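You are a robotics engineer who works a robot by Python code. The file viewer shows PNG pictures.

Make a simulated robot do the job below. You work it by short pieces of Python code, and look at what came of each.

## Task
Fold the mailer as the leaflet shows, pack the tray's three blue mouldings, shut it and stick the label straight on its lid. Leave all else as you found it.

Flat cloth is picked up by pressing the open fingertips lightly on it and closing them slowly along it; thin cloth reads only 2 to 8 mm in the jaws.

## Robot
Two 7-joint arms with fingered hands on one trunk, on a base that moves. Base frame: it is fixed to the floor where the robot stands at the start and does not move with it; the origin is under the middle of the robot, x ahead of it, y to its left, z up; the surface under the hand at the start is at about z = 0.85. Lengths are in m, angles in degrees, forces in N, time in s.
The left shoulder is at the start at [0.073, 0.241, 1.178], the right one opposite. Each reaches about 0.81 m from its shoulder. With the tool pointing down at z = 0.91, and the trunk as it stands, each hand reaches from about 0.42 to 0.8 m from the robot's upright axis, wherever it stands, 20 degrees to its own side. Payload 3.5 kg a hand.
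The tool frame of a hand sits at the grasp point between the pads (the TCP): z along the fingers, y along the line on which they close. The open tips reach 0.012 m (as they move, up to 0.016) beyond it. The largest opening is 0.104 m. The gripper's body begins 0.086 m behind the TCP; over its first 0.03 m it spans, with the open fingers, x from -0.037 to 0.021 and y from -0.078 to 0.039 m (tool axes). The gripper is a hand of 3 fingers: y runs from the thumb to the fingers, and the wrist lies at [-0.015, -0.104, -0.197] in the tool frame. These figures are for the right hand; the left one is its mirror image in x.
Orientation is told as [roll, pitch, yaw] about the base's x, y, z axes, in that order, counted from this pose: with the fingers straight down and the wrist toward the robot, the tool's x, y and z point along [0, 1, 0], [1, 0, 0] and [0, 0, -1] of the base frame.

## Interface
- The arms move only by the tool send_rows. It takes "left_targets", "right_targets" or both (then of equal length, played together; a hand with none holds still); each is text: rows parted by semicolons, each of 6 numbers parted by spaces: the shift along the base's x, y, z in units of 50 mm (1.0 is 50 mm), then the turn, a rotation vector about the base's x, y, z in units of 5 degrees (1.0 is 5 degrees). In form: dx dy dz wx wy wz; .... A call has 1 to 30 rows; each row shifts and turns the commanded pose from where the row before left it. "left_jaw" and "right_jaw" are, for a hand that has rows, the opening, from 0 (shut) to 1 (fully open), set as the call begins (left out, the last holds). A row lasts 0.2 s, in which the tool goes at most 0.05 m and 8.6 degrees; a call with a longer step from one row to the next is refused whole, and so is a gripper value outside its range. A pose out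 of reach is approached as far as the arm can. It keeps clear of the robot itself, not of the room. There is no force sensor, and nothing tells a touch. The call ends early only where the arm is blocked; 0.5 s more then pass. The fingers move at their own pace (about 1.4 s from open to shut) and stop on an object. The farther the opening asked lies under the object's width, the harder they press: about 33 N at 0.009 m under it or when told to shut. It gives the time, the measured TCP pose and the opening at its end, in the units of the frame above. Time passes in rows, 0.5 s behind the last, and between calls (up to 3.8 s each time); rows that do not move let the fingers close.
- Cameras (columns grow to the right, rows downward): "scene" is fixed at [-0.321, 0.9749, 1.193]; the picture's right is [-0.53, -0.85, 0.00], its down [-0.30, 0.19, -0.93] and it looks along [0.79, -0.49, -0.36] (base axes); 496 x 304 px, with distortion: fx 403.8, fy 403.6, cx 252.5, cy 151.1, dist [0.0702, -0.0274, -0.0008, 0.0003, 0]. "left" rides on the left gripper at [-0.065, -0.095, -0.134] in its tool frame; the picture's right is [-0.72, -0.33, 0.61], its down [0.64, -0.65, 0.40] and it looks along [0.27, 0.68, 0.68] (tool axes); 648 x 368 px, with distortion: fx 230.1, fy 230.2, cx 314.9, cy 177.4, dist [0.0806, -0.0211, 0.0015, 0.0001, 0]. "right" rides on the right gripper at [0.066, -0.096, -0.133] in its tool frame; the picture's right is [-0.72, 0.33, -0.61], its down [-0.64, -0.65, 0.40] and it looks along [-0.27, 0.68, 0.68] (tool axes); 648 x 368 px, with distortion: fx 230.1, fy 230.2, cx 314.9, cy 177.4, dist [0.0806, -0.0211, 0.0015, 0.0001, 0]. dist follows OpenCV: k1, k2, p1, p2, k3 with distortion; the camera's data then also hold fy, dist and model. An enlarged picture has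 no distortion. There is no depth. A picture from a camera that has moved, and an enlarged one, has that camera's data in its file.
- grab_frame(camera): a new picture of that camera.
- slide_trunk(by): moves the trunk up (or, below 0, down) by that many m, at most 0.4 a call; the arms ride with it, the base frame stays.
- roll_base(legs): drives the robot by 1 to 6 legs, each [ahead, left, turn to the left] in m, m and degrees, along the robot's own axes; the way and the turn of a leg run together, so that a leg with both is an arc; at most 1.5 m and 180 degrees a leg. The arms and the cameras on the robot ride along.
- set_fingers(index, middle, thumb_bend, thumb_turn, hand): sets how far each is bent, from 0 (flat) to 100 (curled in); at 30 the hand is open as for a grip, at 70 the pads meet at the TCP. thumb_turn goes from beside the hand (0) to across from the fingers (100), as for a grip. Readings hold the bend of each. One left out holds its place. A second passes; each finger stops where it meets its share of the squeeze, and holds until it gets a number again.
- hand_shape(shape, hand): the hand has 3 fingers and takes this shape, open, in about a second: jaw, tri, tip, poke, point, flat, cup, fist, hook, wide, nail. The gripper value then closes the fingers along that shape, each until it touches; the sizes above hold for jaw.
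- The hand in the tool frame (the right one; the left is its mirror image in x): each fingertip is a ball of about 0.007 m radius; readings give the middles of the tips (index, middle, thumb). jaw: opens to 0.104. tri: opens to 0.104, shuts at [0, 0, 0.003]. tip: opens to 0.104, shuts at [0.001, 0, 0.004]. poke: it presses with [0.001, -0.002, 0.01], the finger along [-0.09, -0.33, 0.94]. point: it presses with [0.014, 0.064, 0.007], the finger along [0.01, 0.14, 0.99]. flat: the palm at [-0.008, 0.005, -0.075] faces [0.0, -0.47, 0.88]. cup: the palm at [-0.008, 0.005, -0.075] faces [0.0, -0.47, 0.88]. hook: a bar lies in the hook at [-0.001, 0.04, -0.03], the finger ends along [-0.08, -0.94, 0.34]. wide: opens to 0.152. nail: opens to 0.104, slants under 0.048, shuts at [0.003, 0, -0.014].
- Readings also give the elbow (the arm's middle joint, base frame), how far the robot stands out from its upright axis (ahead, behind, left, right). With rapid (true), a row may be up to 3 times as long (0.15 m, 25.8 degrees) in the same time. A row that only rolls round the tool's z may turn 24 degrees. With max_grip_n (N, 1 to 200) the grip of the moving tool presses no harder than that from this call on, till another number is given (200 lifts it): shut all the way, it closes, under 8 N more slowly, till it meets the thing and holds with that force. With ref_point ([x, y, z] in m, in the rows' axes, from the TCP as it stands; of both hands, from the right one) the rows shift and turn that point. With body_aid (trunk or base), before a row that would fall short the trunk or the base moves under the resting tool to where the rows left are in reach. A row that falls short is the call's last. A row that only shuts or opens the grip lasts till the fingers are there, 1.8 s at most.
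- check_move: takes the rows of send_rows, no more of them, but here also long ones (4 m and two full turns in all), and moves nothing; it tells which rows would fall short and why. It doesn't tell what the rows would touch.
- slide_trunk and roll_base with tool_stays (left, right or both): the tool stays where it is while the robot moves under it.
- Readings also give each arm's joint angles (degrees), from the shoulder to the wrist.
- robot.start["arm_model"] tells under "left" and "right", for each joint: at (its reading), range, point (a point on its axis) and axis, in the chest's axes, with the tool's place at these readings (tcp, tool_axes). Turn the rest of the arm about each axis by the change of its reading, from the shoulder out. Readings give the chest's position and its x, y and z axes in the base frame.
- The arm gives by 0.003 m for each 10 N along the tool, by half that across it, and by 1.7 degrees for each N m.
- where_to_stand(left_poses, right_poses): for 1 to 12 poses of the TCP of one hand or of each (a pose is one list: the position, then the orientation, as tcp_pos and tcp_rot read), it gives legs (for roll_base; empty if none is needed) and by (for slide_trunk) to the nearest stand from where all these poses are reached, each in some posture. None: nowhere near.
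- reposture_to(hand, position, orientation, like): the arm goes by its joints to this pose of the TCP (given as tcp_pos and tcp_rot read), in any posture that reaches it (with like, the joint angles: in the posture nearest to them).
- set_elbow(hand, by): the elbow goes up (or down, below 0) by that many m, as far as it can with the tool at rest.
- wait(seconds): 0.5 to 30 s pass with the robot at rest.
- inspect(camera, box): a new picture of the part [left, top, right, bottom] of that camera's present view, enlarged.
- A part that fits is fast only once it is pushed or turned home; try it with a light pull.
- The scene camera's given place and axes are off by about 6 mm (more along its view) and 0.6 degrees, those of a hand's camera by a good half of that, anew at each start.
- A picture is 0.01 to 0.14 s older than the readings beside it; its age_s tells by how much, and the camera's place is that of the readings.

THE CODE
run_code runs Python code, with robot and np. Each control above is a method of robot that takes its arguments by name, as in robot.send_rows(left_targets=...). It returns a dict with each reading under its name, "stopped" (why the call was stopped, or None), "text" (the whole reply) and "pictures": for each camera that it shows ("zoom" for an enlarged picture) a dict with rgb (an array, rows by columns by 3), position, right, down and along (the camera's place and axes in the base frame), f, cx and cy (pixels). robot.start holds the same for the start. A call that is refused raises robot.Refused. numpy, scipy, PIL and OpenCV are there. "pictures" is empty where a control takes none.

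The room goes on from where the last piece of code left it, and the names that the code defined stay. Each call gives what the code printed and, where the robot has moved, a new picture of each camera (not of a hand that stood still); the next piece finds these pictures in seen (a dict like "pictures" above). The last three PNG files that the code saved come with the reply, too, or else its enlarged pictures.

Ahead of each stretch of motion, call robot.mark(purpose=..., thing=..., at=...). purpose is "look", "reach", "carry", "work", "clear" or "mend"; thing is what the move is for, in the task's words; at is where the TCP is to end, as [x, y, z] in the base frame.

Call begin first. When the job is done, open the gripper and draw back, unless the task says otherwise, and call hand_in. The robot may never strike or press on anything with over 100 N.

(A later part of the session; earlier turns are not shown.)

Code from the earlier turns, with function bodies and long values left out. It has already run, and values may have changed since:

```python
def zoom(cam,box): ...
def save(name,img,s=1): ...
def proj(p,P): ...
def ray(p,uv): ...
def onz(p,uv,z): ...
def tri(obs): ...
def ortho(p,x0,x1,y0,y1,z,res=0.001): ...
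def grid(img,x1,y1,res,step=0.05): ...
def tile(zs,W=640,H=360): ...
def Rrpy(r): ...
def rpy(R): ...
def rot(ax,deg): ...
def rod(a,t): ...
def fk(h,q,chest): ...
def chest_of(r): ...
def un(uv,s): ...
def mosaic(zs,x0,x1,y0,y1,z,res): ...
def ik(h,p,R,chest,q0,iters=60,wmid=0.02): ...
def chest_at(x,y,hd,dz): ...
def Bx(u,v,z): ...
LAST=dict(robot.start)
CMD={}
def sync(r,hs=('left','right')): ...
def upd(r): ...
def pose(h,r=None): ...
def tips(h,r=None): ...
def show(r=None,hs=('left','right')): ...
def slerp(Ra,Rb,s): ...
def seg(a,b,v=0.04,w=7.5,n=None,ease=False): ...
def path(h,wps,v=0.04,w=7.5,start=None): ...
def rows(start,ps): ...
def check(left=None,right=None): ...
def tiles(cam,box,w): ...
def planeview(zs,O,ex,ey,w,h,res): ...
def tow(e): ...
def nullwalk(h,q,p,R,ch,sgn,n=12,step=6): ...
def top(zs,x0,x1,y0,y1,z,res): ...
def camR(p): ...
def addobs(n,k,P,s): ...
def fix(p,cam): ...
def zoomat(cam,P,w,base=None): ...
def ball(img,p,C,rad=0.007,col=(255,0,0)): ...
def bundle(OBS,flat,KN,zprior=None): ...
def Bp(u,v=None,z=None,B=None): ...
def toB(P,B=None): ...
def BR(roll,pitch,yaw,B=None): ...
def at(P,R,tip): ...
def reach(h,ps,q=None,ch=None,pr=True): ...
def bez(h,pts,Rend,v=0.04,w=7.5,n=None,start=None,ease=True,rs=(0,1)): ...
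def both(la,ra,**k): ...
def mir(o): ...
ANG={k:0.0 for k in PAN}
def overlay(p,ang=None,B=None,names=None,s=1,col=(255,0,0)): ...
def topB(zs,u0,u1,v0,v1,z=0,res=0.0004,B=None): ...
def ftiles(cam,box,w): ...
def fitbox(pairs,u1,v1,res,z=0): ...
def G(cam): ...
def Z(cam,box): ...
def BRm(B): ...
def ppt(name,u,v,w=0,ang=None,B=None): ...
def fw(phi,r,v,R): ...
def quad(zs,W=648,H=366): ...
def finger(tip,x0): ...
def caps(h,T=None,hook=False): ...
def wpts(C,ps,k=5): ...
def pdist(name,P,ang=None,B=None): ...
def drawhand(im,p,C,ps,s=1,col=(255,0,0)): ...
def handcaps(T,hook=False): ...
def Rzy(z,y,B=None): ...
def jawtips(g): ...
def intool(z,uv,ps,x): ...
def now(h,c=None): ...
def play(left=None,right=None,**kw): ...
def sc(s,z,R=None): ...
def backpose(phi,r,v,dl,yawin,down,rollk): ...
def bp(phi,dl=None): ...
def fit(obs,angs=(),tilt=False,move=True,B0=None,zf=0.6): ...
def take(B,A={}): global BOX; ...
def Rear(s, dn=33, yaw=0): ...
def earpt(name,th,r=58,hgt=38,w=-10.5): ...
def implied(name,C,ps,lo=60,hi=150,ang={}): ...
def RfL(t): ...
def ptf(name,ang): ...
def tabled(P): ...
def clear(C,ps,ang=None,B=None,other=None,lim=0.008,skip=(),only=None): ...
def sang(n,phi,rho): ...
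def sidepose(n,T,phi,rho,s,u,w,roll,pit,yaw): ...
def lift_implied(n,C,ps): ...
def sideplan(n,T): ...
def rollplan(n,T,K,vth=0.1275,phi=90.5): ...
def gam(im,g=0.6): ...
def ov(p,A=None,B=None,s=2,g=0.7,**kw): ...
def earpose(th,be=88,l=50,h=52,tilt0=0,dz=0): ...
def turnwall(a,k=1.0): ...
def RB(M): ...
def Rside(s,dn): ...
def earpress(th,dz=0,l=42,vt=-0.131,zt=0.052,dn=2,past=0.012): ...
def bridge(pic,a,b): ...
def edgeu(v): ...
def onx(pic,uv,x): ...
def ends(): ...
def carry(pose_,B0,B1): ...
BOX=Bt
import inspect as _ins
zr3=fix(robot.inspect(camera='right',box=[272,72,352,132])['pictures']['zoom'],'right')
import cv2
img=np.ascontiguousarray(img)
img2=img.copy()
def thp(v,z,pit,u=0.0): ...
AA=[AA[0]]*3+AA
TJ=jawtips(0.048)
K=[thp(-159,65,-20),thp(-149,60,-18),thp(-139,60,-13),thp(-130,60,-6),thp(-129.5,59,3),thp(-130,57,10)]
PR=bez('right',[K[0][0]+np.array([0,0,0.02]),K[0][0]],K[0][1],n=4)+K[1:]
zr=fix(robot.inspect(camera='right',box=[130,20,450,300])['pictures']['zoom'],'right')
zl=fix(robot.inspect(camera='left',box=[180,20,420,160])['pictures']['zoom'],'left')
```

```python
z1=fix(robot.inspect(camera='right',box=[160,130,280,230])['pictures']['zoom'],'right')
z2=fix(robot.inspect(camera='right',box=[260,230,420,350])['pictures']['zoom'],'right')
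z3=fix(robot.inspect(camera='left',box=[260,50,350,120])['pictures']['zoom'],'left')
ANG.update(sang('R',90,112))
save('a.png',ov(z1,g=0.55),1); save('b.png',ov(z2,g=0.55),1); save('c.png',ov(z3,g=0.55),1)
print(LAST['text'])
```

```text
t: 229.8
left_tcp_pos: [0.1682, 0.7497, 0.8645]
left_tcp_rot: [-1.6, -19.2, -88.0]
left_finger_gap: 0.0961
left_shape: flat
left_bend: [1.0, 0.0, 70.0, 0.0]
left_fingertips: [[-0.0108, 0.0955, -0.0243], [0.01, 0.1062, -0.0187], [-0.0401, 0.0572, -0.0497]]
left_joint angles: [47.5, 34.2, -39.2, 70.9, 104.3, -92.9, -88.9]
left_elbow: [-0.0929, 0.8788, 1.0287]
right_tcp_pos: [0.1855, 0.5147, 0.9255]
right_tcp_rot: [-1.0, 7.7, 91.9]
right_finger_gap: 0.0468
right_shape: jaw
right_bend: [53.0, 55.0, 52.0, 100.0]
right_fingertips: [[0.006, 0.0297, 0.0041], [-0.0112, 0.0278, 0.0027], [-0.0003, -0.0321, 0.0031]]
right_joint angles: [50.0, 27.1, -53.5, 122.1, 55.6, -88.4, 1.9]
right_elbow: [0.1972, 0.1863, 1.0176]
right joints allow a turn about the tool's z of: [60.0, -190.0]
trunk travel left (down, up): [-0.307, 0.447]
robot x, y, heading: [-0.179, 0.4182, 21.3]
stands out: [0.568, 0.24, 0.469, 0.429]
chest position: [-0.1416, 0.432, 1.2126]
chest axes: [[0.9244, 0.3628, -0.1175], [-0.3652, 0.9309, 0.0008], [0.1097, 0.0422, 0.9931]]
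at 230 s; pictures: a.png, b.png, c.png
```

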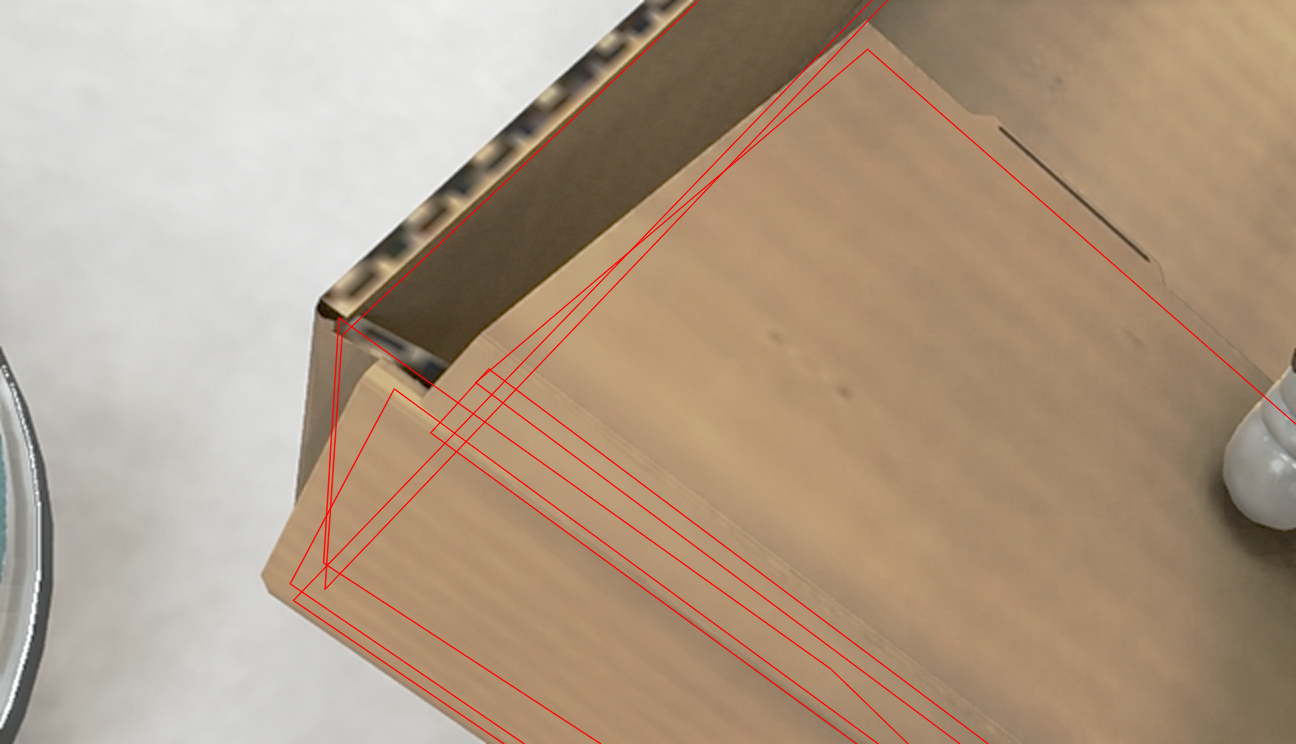

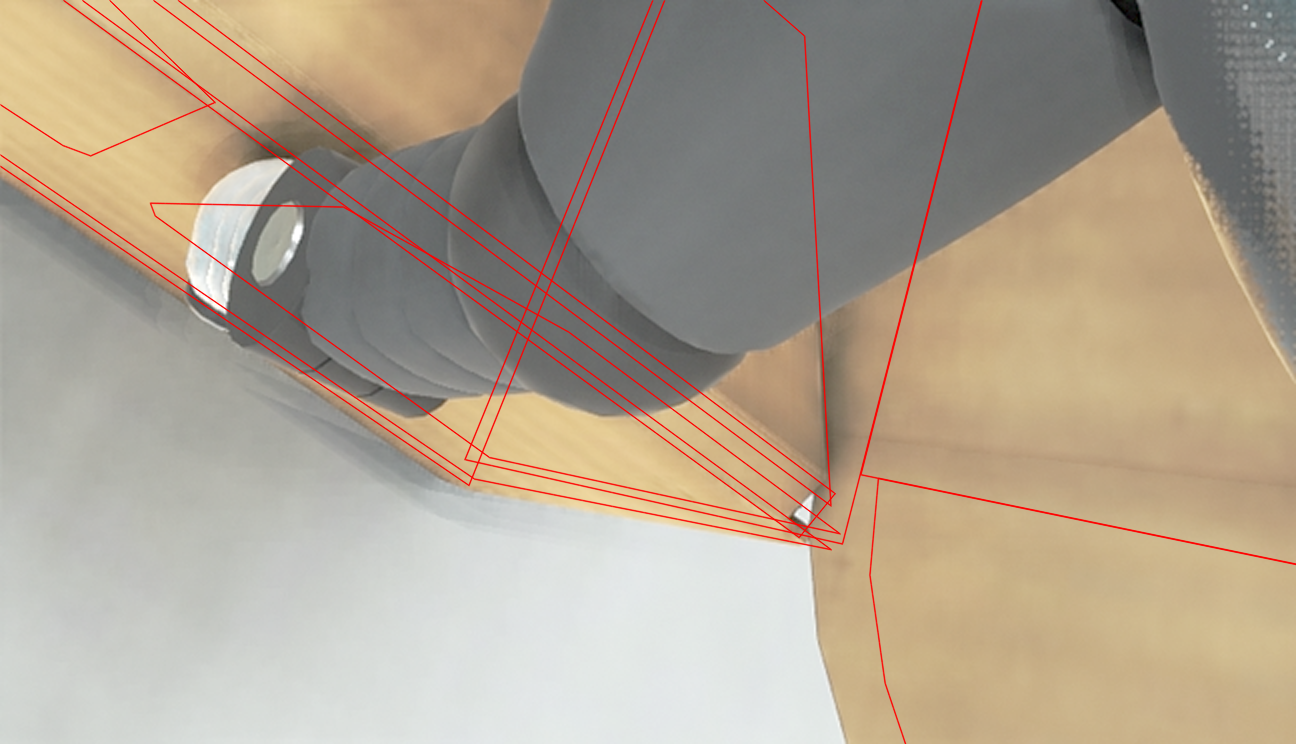

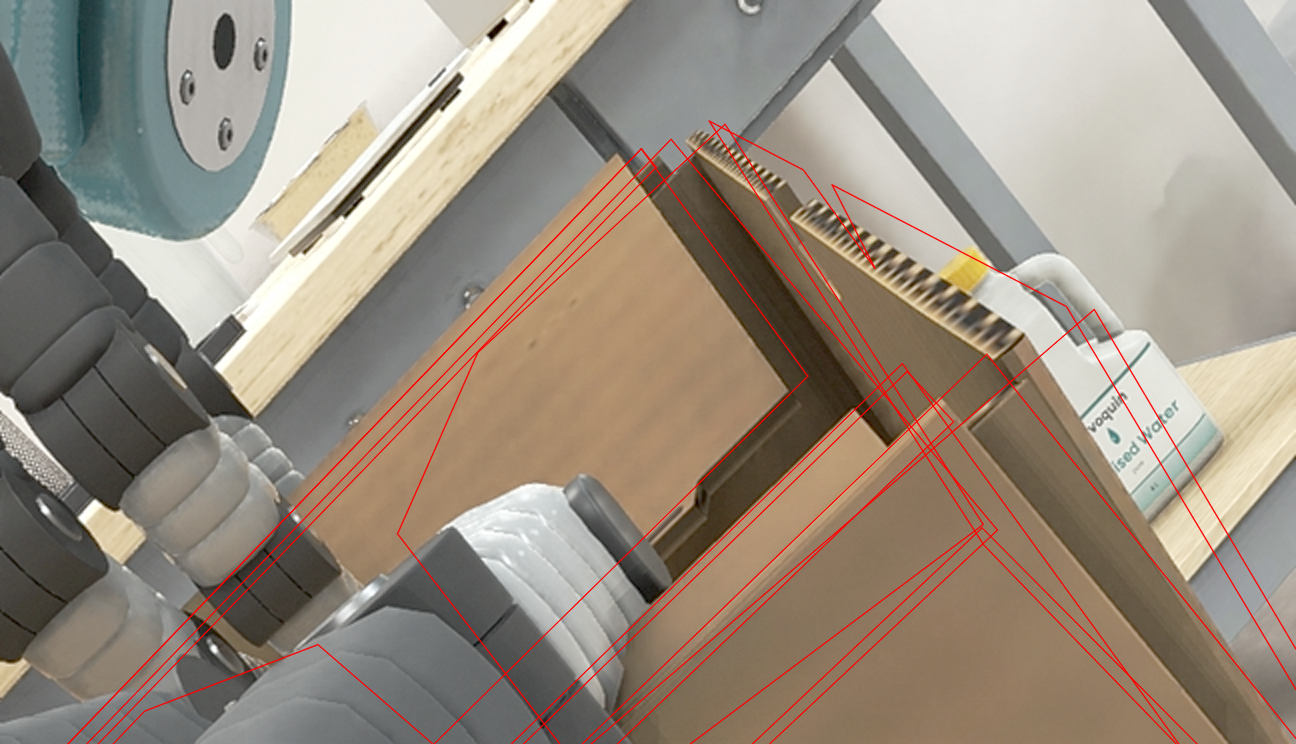

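```python
PR=[thp(-130,62,0),thp(-130,61,-8),thp(-130,60,-16)]
robot.mark(purpose='mend',thing='mailer: free the right back ear',at=list(np.round(PR[-1][0],3)))
r=play(right=PR)
print([np.round(toB(t,BOX)*1000,1) for t in tips('right')])
z1=fix(robot.inspect(camera='right',box=[130,60,450,330])['pictures']['zoom'],'right')
z3=fix(robot.inspect(camera='left',box=[230,50,350,130])['pictures']['zoom'],'left')
zs=fix(robot.inspect(camera='scene',box=[140,20,360,200])['pictures']['zoom'],'scene')
save('a.png',ov(z1,g=0.55),1); save('b.png',ov(z3,g=0.55),1); save('c.png',ov(zs),1)
```

```text
t 231.8 stopped None
right [0.1886 0.5047 0.9261] [ -0.4 -15.6  92.1] err mm [ 2.4 -1.2  1.4] deg [-0.4 -0.4  0.1] gap 0.0484 jaw [52.0, 52.0, 51.0, 100.0]
   q [32.7, 41.0, -42.6, 129.0, 60.6, -59.5, -11.2] tips [[0.0059, 0.0312, 0.0039], [-0.0109, 0.0303, 0.004], [0.0002, -0.0322, 0.0028]]
[array([ -3.6, -70.3,  77.7]), array([ 13.2, -71.1,  77.5]), array([   2.3, -131.6,   61.7])]
at 232 s; pictures: scene, right, a.png, b.png, c.png
```

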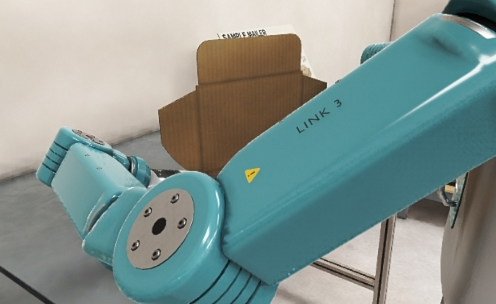

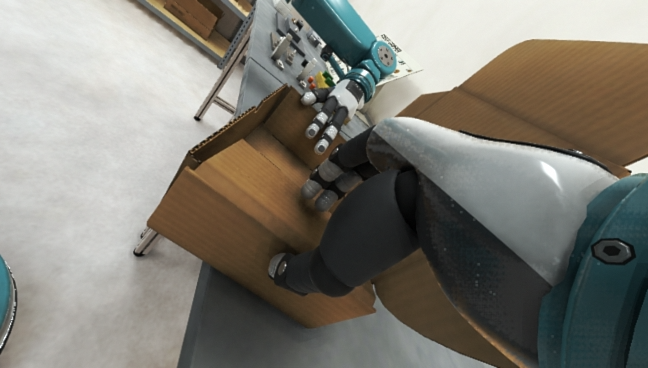

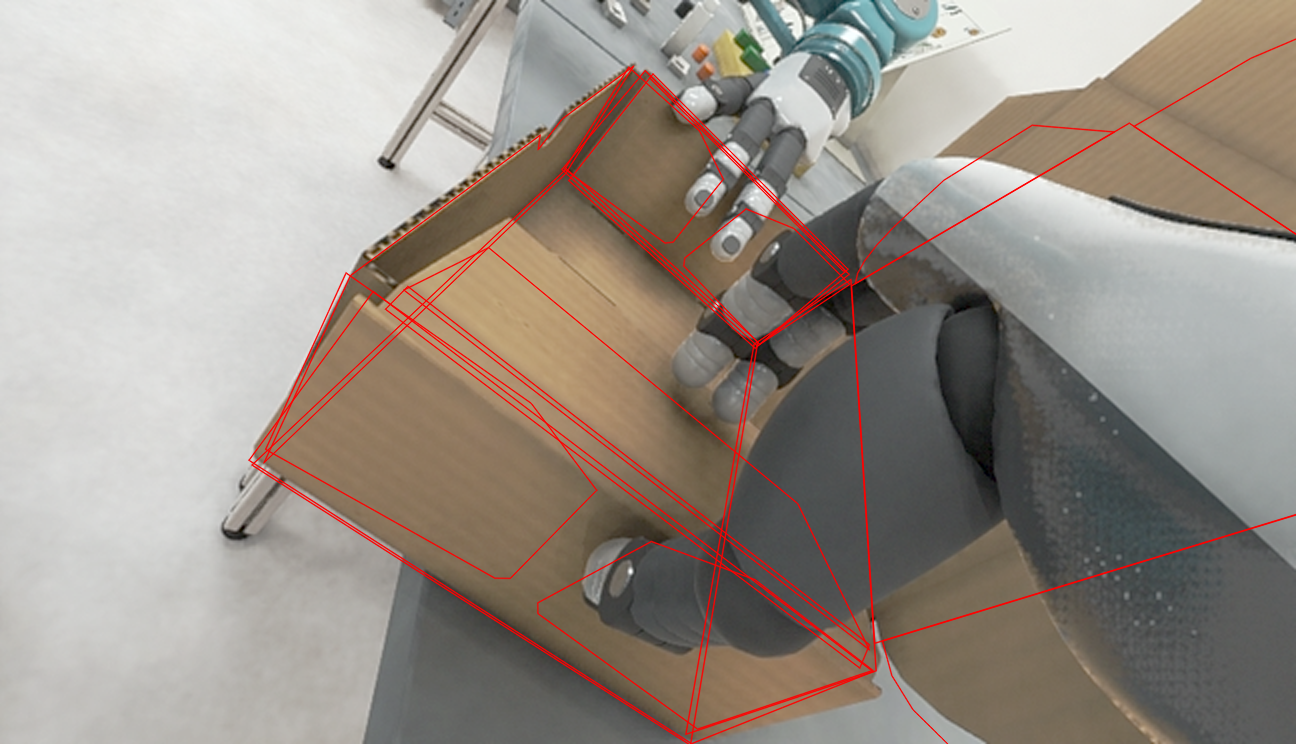

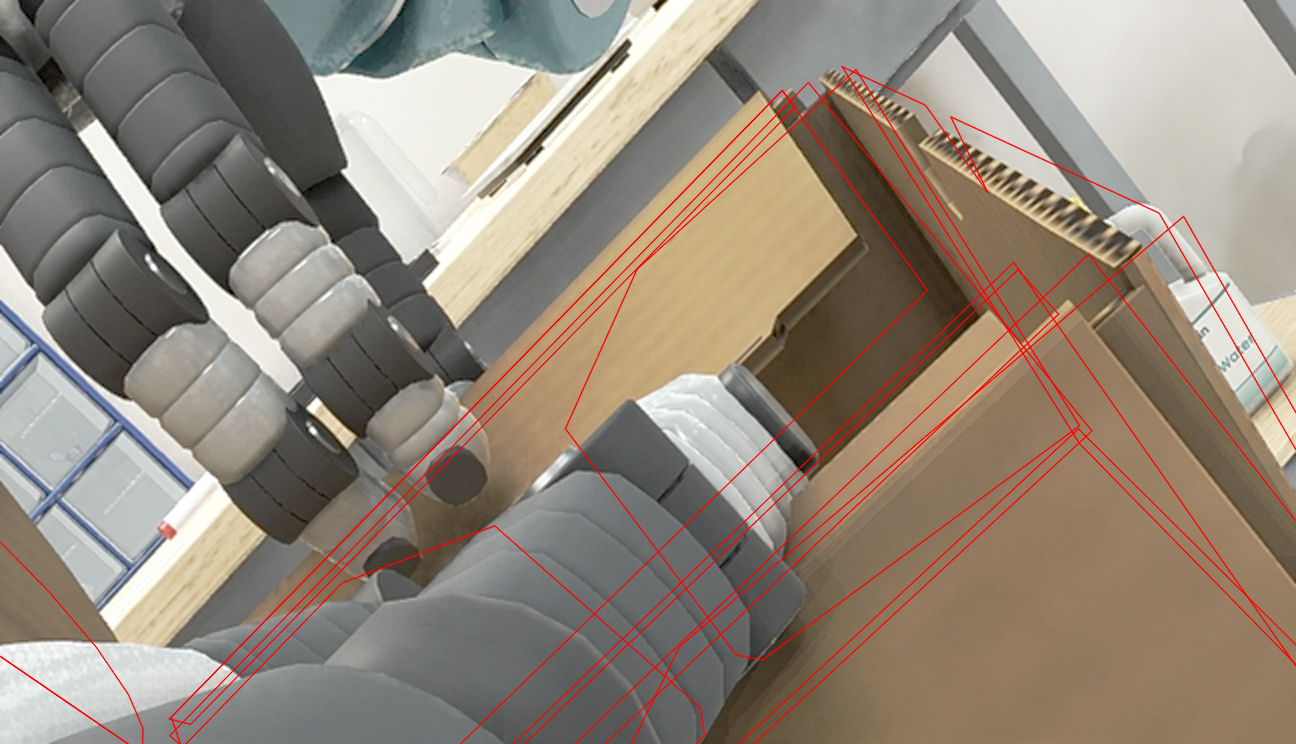

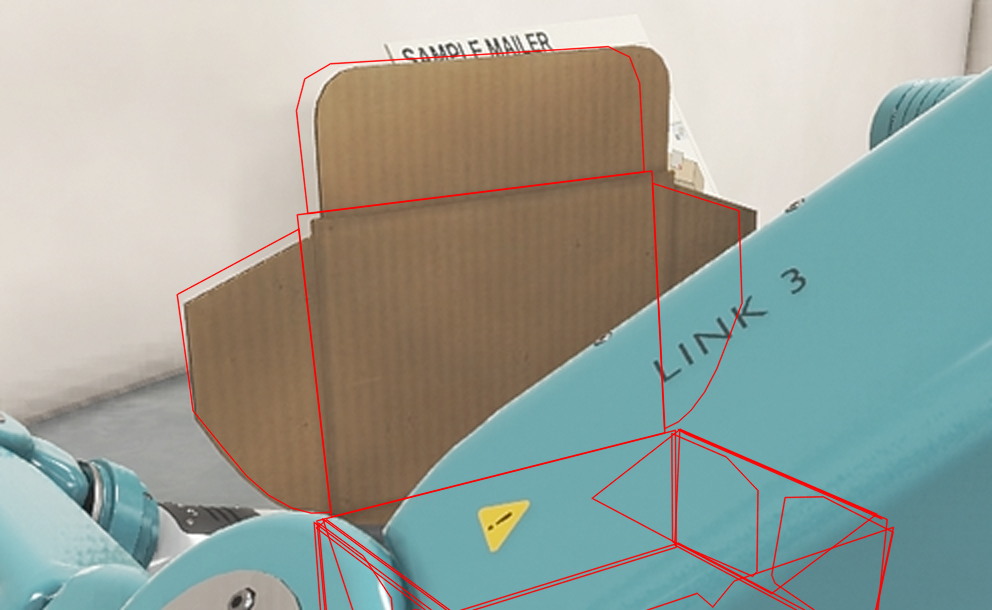

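```python
z2=fix(robot.inspect(camera='right',box=[335,255,415,335])['pictures']['zoom'],'right')
z4=fix(robot.inspect(camera='right',box=[255,100,335,170])['pictures']['zoom'],'right')
z5=fix(robot.inspect(camera='right',box=[170,130,260,200])['pictures']['zoom'],'right')
def slots(p,s=2,g=0.5,sg=1):
    img=np.ascontiguousarray(cv2.resize(gam(p['rgb'],g),None,fx=s,fy=s,interpolation=cv2.INTER_CUBIC))
    for u0,u1 in ((-56.3,-24.7),(24.7,56.3)):
        Q=np.array([Bp(u0/1000,sg*0.110,0),Bp(u1/1000,sg*0.110,0),Bp(u1/1000,sg*0.1145,0),Bp(u0/1000,sg*0.1145,0)])
        q=(proj(p,Q)*s+0.5).astype(np.int32)
        cv2.polylines(img,[q],True,(255,0,0),1)
    return img
save('a.png',gam(z2['rgb'],0.55),2); save('b.png',slots(z4),1); save('c.png',gam(z5['rgb'],0.55),2)
```

```text
at 232 s; pictures: a.png, b.png, c.png
```

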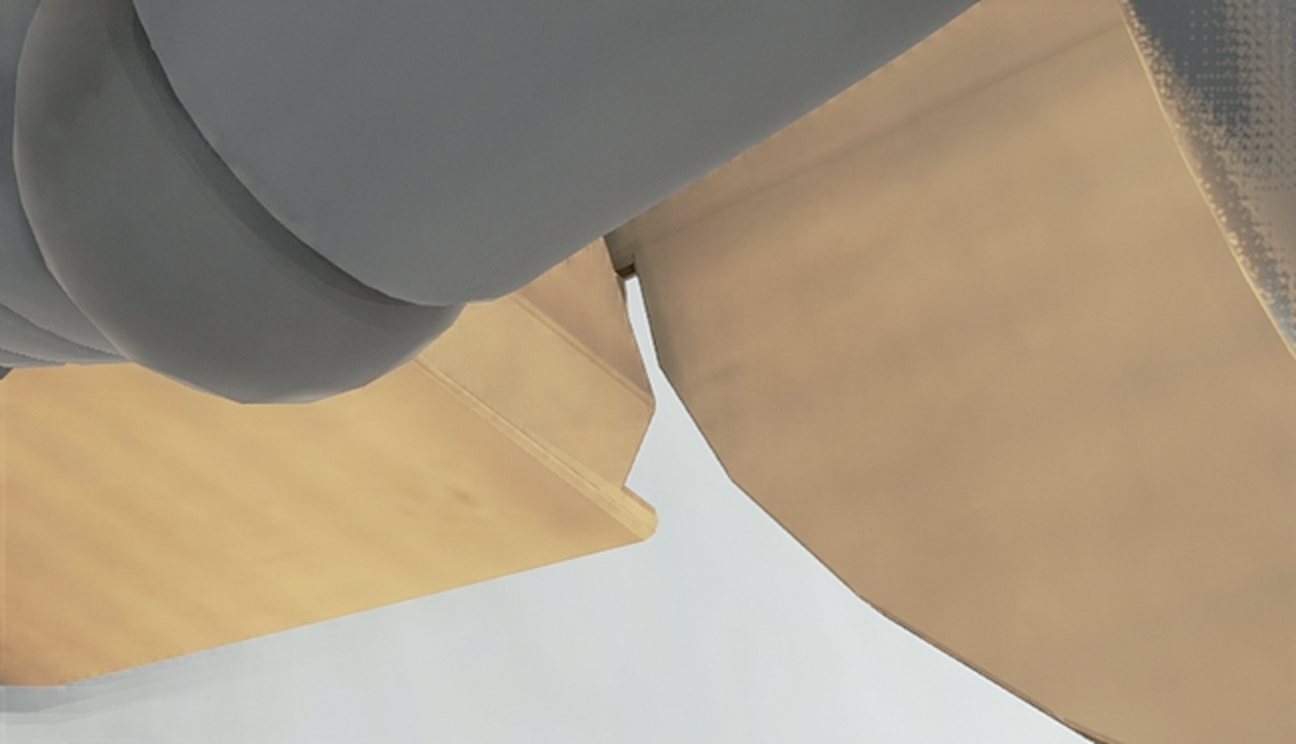

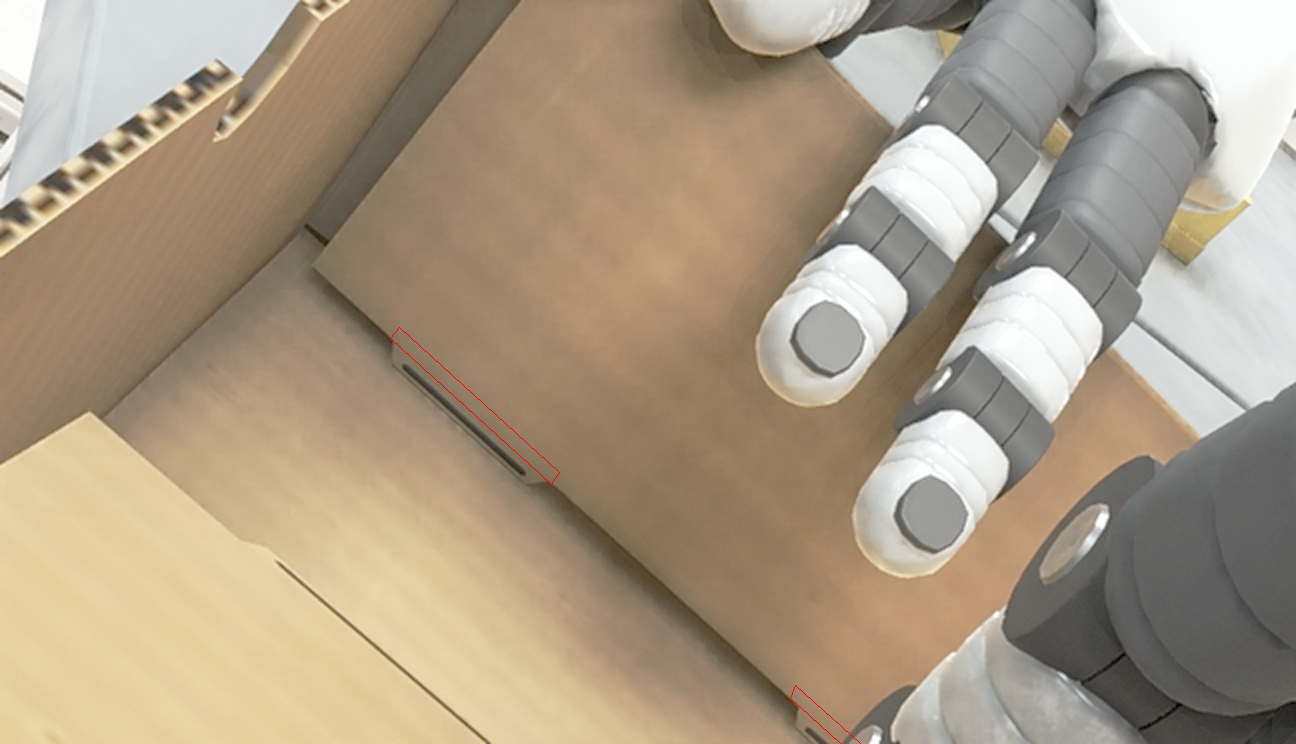

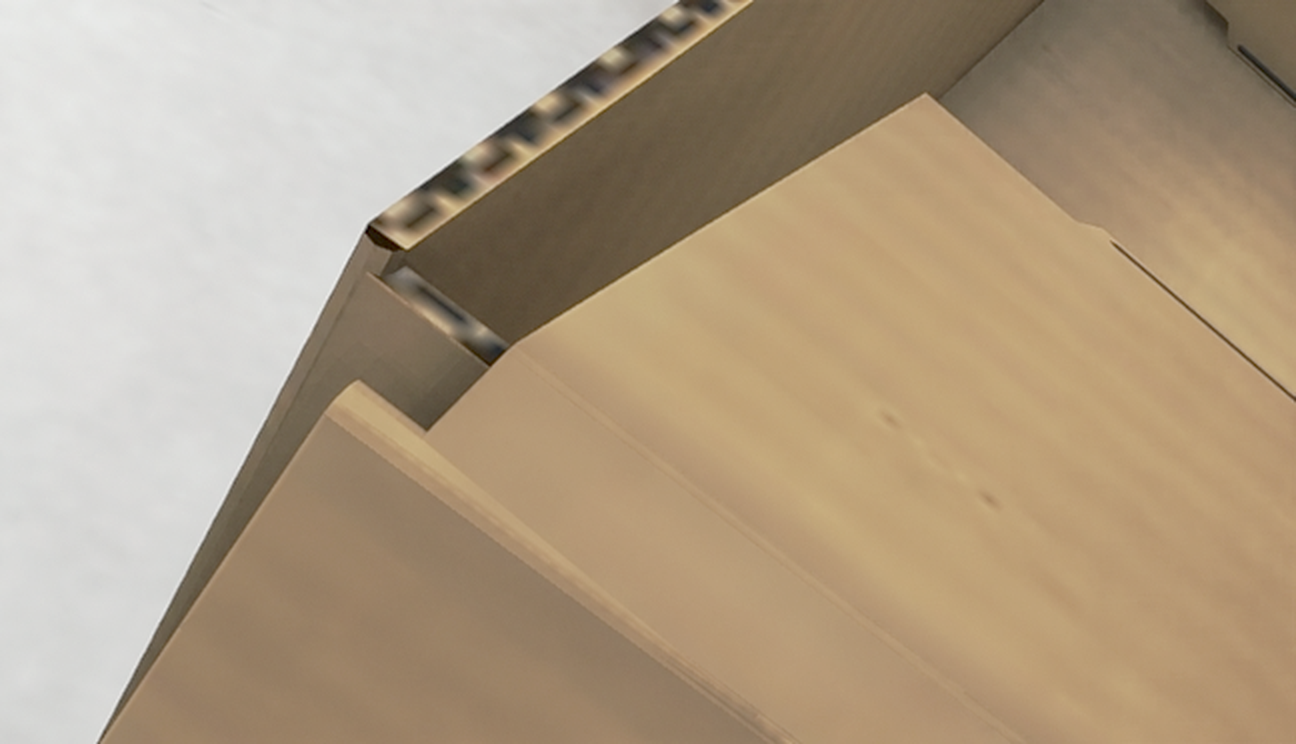

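```python
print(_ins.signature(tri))
def T_(a,pa,b,pb):
    r=tri([(a,un(pa,2)),(b,un(pb,2))]) if len(_ins.signature(tri).parameters)==1 else tri(a,un(pa,2),b,un(pb,2))
    return r
for nm,pa,pb in (('panel tip',(927,94),(857,237)),('hinge',(510,345),(760,92)),('front top in',(408,249),(824,78)),('ear top',(410,268),(812,112))):
    try:
        r=T_(z5,pa,z3,pb); P_=r[0] if isinstance(r,tuple) else r
        print(nm,np.round(toB(P_,BOX)*1000,1),r[1] if isinstance(r,tuple) else '')
    except Exception as e: print(e)
```

```text
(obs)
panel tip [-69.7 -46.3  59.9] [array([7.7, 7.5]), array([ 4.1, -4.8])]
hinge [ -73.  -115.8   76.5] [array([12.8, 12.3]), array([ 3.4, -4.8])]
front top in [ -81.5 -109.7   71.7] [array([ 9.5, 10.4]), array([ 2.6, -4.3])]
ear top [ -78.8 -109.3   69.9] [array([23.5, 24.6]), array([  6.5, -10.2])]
at 232 s; pictures: none, as the robot has not moved
```

```python
PR=[thp(-125,59,-18),thp(-120.5,58,-19)]
robot.mark(purpose='mend',thing='mailer: right outer wall upright',at=list(np.round(PR[-1][0],3)))
r=play(right=PR)
print([np.round(toB(t,BOX)*1000,1) for t in tips('right')])
z1=fix(robot.inspect(camera='right',box=[130,60,450,330])['pictures']['zoom'],'right')
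z3=fix(robot.inspect(camera='left',box=[230,50,350,130])['pictures']['zoom'],'left')
z5=fix(robot.inspect(camera='right',box=[180,130,270,200])['pictures']['zoom'],'right')
save('a.png',ov(z1,g=0.55),1); save('b.png',gam(z3['rgb'],0.55),2); save('c.png',gam(z5['rgb'],0.55),2)
```

```text
t 232.9 stopped None
right [0.1858 0.5142 0.9269] [ -0.4 -18.5  92.1] err mm [-0.1 -0.6  2.6] deg [-0.5 -0.4  0.1] gap 0.0497 jaw [52.0, 52.0, 51.0, 100.0]
   q [31.3, 40.1, -42.5, 128.2, 60.2, -56.4, -12.5] tips [[0.0059, 0.0312, 0.0039], [-0.0109, 0.0303, 0.004], [-0.0013, -0.034, 0.0026]]
[array([ -6.1, -61. ,  80.1]), array([ 10.7, -61.8,  79.8]), array([   1.3, -123.2,   60.7])]
at 233 s; pictures: scene, right, a.png, b.png, c.png
```

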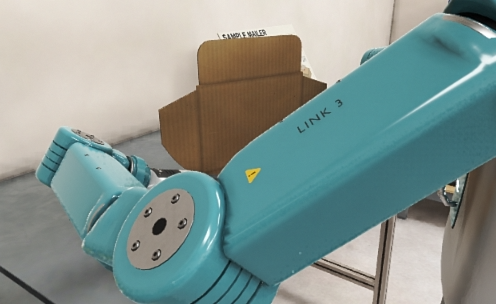

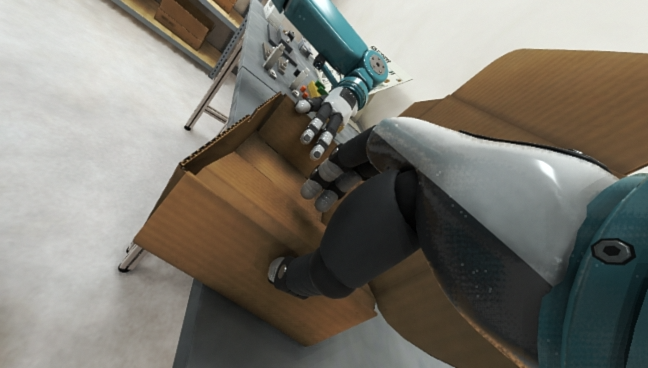

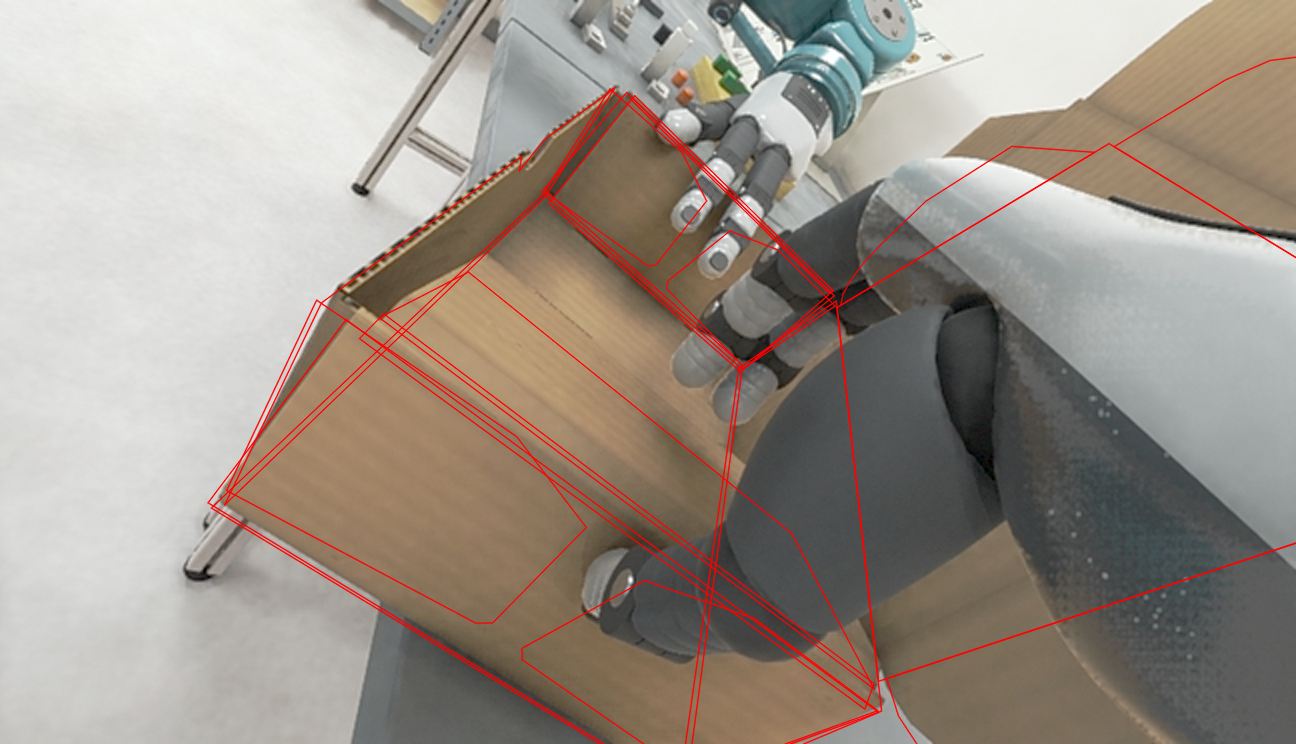

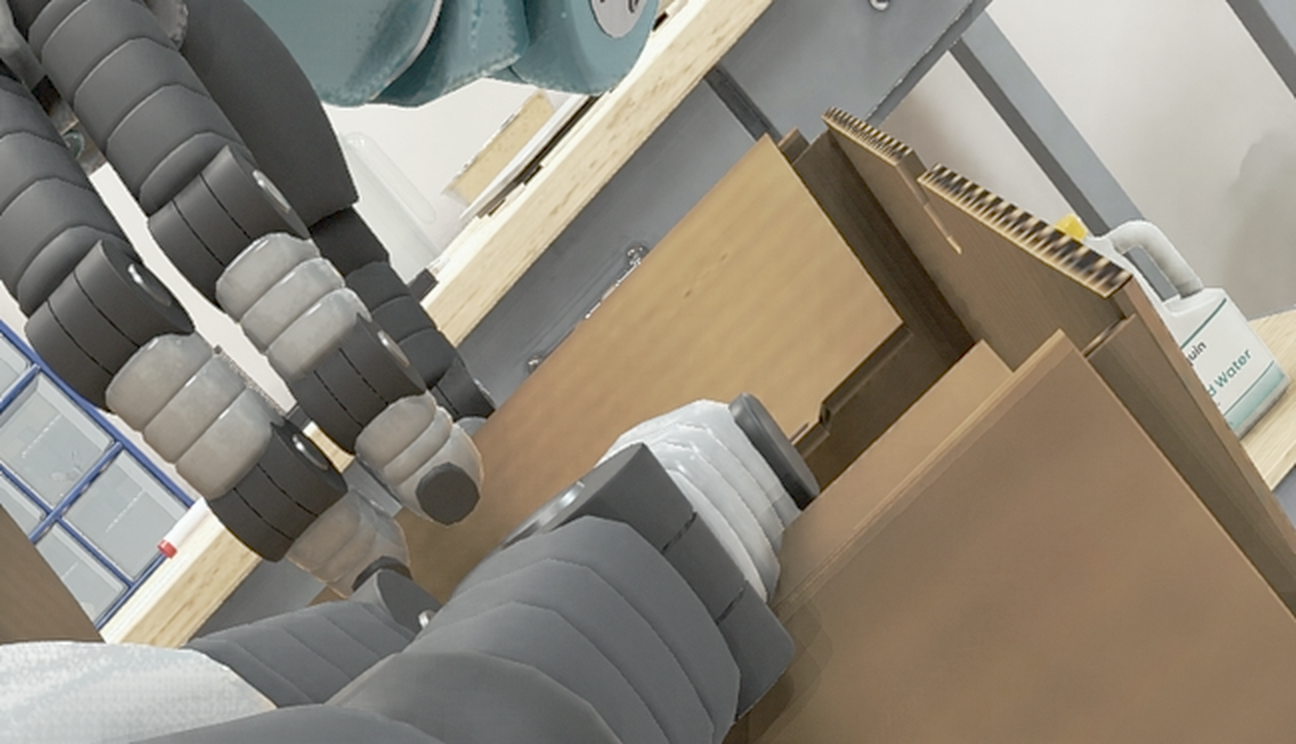

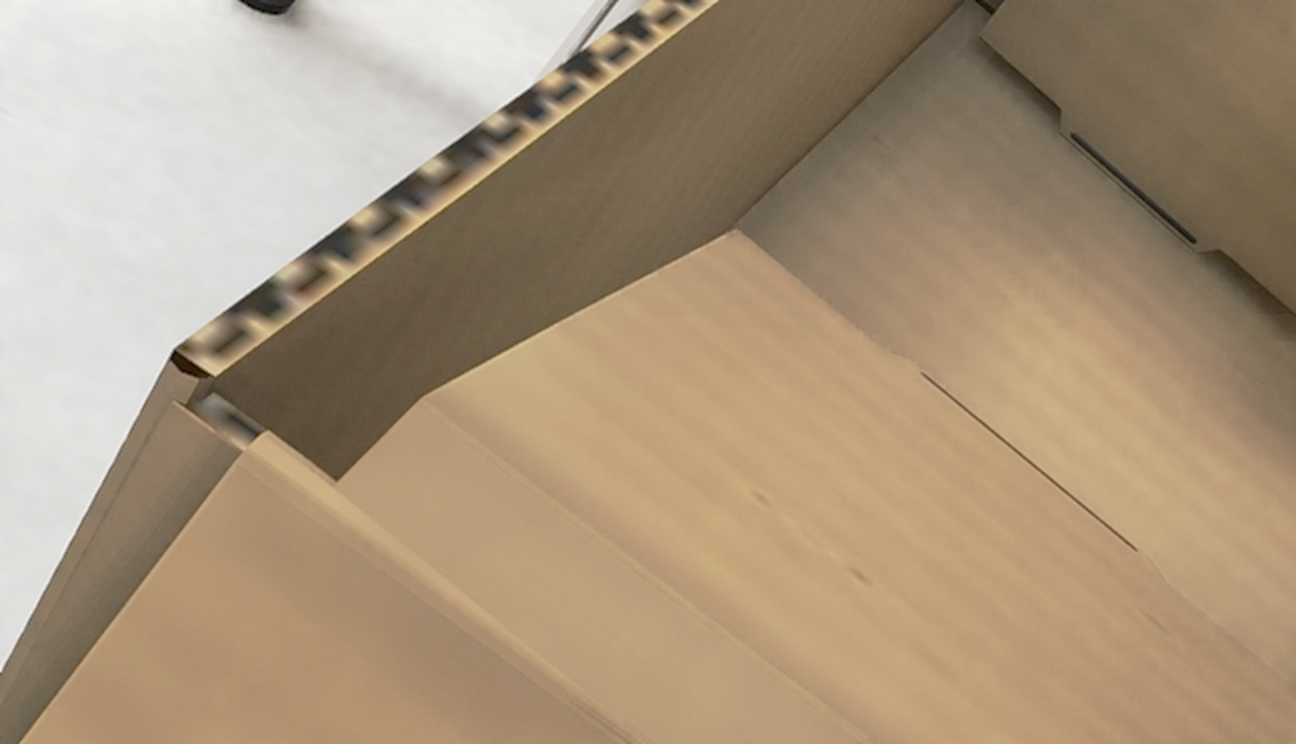

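```python
zs=fix(robot.inspect(camera='scene',box=[140,20,360,200])['pictures']['zoom'],'scene')
zl=G('left')
save('a.png',ov(zs),1); save('b.png',ov(zl),1)
```

```text
at 233 s; pictures: a.png, b.png
```

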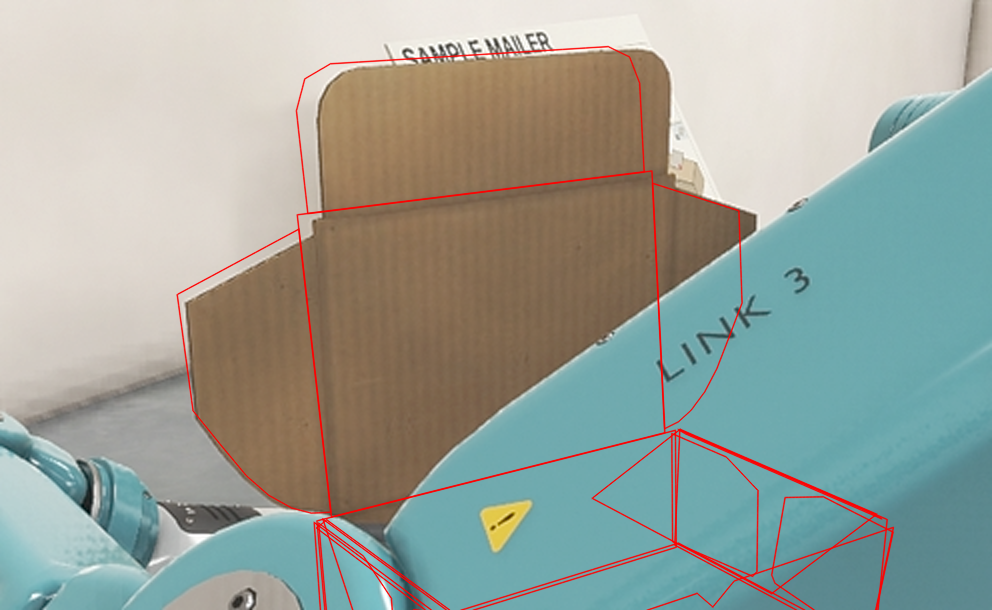

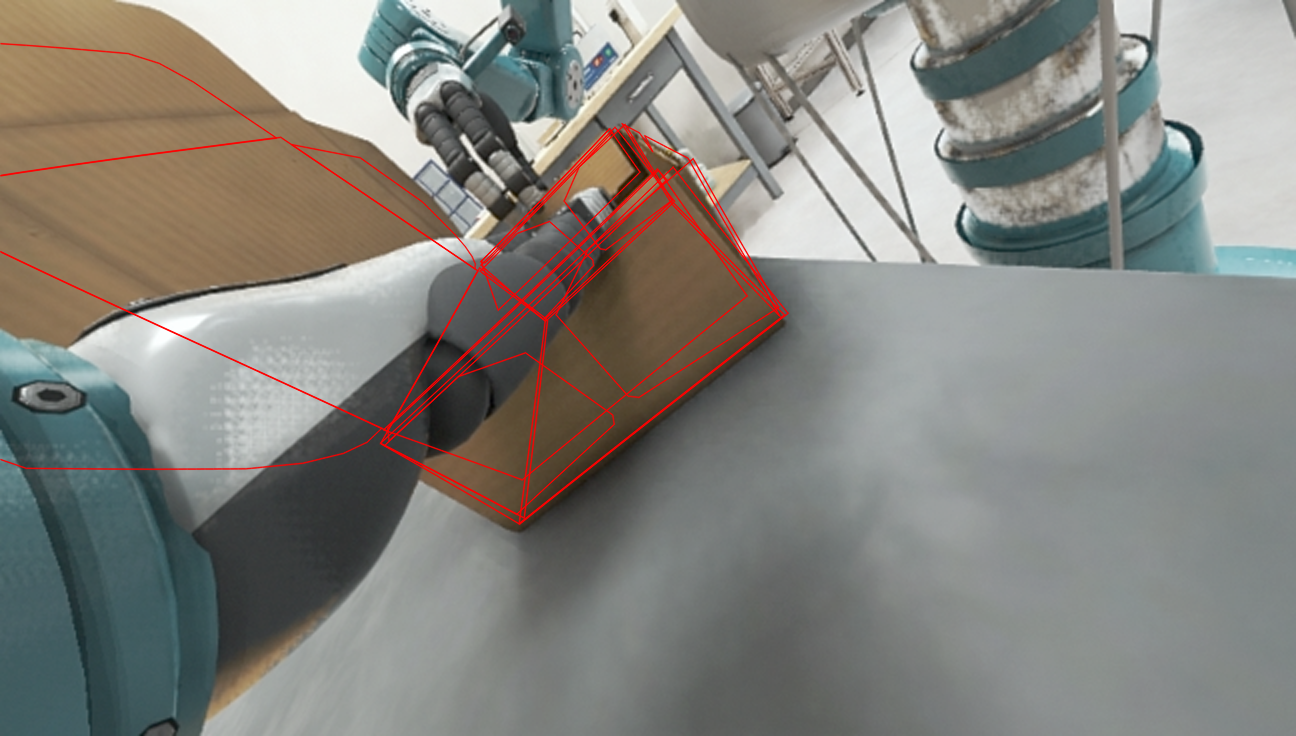

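```python
obs=[(z1,un((224,503),2),'outR',(-78,-118.5,-3)),
     (z1,un((338,290),2),'front',(-148.5,-115.5,-3)),
     (z1,un((612,87),2),'front',(-148.5,115.5,-3)),
     (z1,un((1087,98),2),'lid',(298.7,107.5,0)),
     (z1,un((990,117),2),'wingL',(270,170.7,0)),
     (zs,un((186,303),2),'wingL',(270,170.7,0)),
     (zs,un((313,220),2),'lid',(298.7,107.5,0)),
     (zs,un((756,214),2),'wingR',(270,-170.7,0)),
     (zs,un((675,175),2),'lid',(298.7,-107.5,0)),
     (zl,un((784,321),2),'outL',(-78,118.5,-3)),
     (zl,un((519,532),2),'outL',(78,118.5,-3)),
     (z5,un((248,446),2),'outR',(-78,-192,-3)),
     (z5,un((735,229),2),'inR',(-70.7,-269,-3)),
     (z3,un((903,322),2),'inR',(-70.7,-269,-3)),
    ]
ANG['back']=89
res=fit(obs,angs=('lid','front','outR','inR'),B0=BOX)
take(*res); BOX['C'][2]=0.853; BOX.pop('pi',None); BOX.pop('ro',None)
print([np.round(toB(t,BOX)*1000,1) for t in tips('right')])
```

```text
res [1.9 1.6 1.8 2.8 0.5 0.7 0.1 0.6 0.7 2.7 1.9 1.2 1.  0.8]
C [0.184  0.6091 0.8534] th 2.0 pi 0.0 ro -0.0 {'lid': 1.5, 'front': 84.3, 'outR': 92.4, 'inR': 52.8}
[array([ -7.5, -64.1,  80.1]), array([  9.3, -64.9,  79.8]), array([  -0.2, -126.3,   60.7])]
at 233 s; pictures: none, as the robot has not moved
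```

```python
robot.mark(purpose='work',thing='mailer: left tabs into the slots',at=list(np.round(CMD['left'][0],3)))
r=play(left=[CMD['left']],max_grip_n=18)
r=robot.hand_shape(shape='hook',hand='left'); upd(r); show(r,('left',))
print([np.round(toB(t,BOX)*1000,1) for t in tips('left')])
z4=fix(robot.inspect(camera='right',box=[250,100,340,180])['pictures']['zoom'],'right')
z3=fix(robot.inspect(camera='left',box=[200,40,400,200])['pictures']['zoom'],'left')
save('a.png',slots(z4),1); save('b.png',ov(z3,g=0.55),1)
```

```text
t 233.6 stopped None
left [0.1702 0.7512 0.864 ] [ -1.9 -19.2 -87.7] err mm [ 1.2 -0.8 20.3] deg [-2.3  1.7 -0.1] gap 0.0961 flat [1.0, 0.0, 70.0, 0.0]
   q [47.7, 34.2, -39.2, 70.5, 104.3, -93.1, -88.9] tips [[-0.0108, 0.0955, -0.0243], [0.01, 0.1062, -0.0187], [-0.0418, 0.0576, -0.0496]]
t 234.5 stopped None
left [0.1713 0.7505 0.8626] [ -1.4 -19.1 -88.1] err mm [ 2.3 -1.5 18.9] deg [-2.1  1.3 -0.4] gap 0.04 hook [46.0, 45.0, 78.0, 5.0]
   q [47.5, 34.1, -39.3, 70.6, 104.1, -92.9, -89.4] tips [[-0.008, 0.0445, -0.014], [0.0105, 0.0438, -0.0084], [-0.0426, 0.0578, -0.0542]]
[array([-15.5, 104.4,  37.6]), array([  2.9, 103. ,  31.6]), array([-49.1, 105.3,  80.7])]
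at 235 s; pictures: scene, left, a.png, b.png
```

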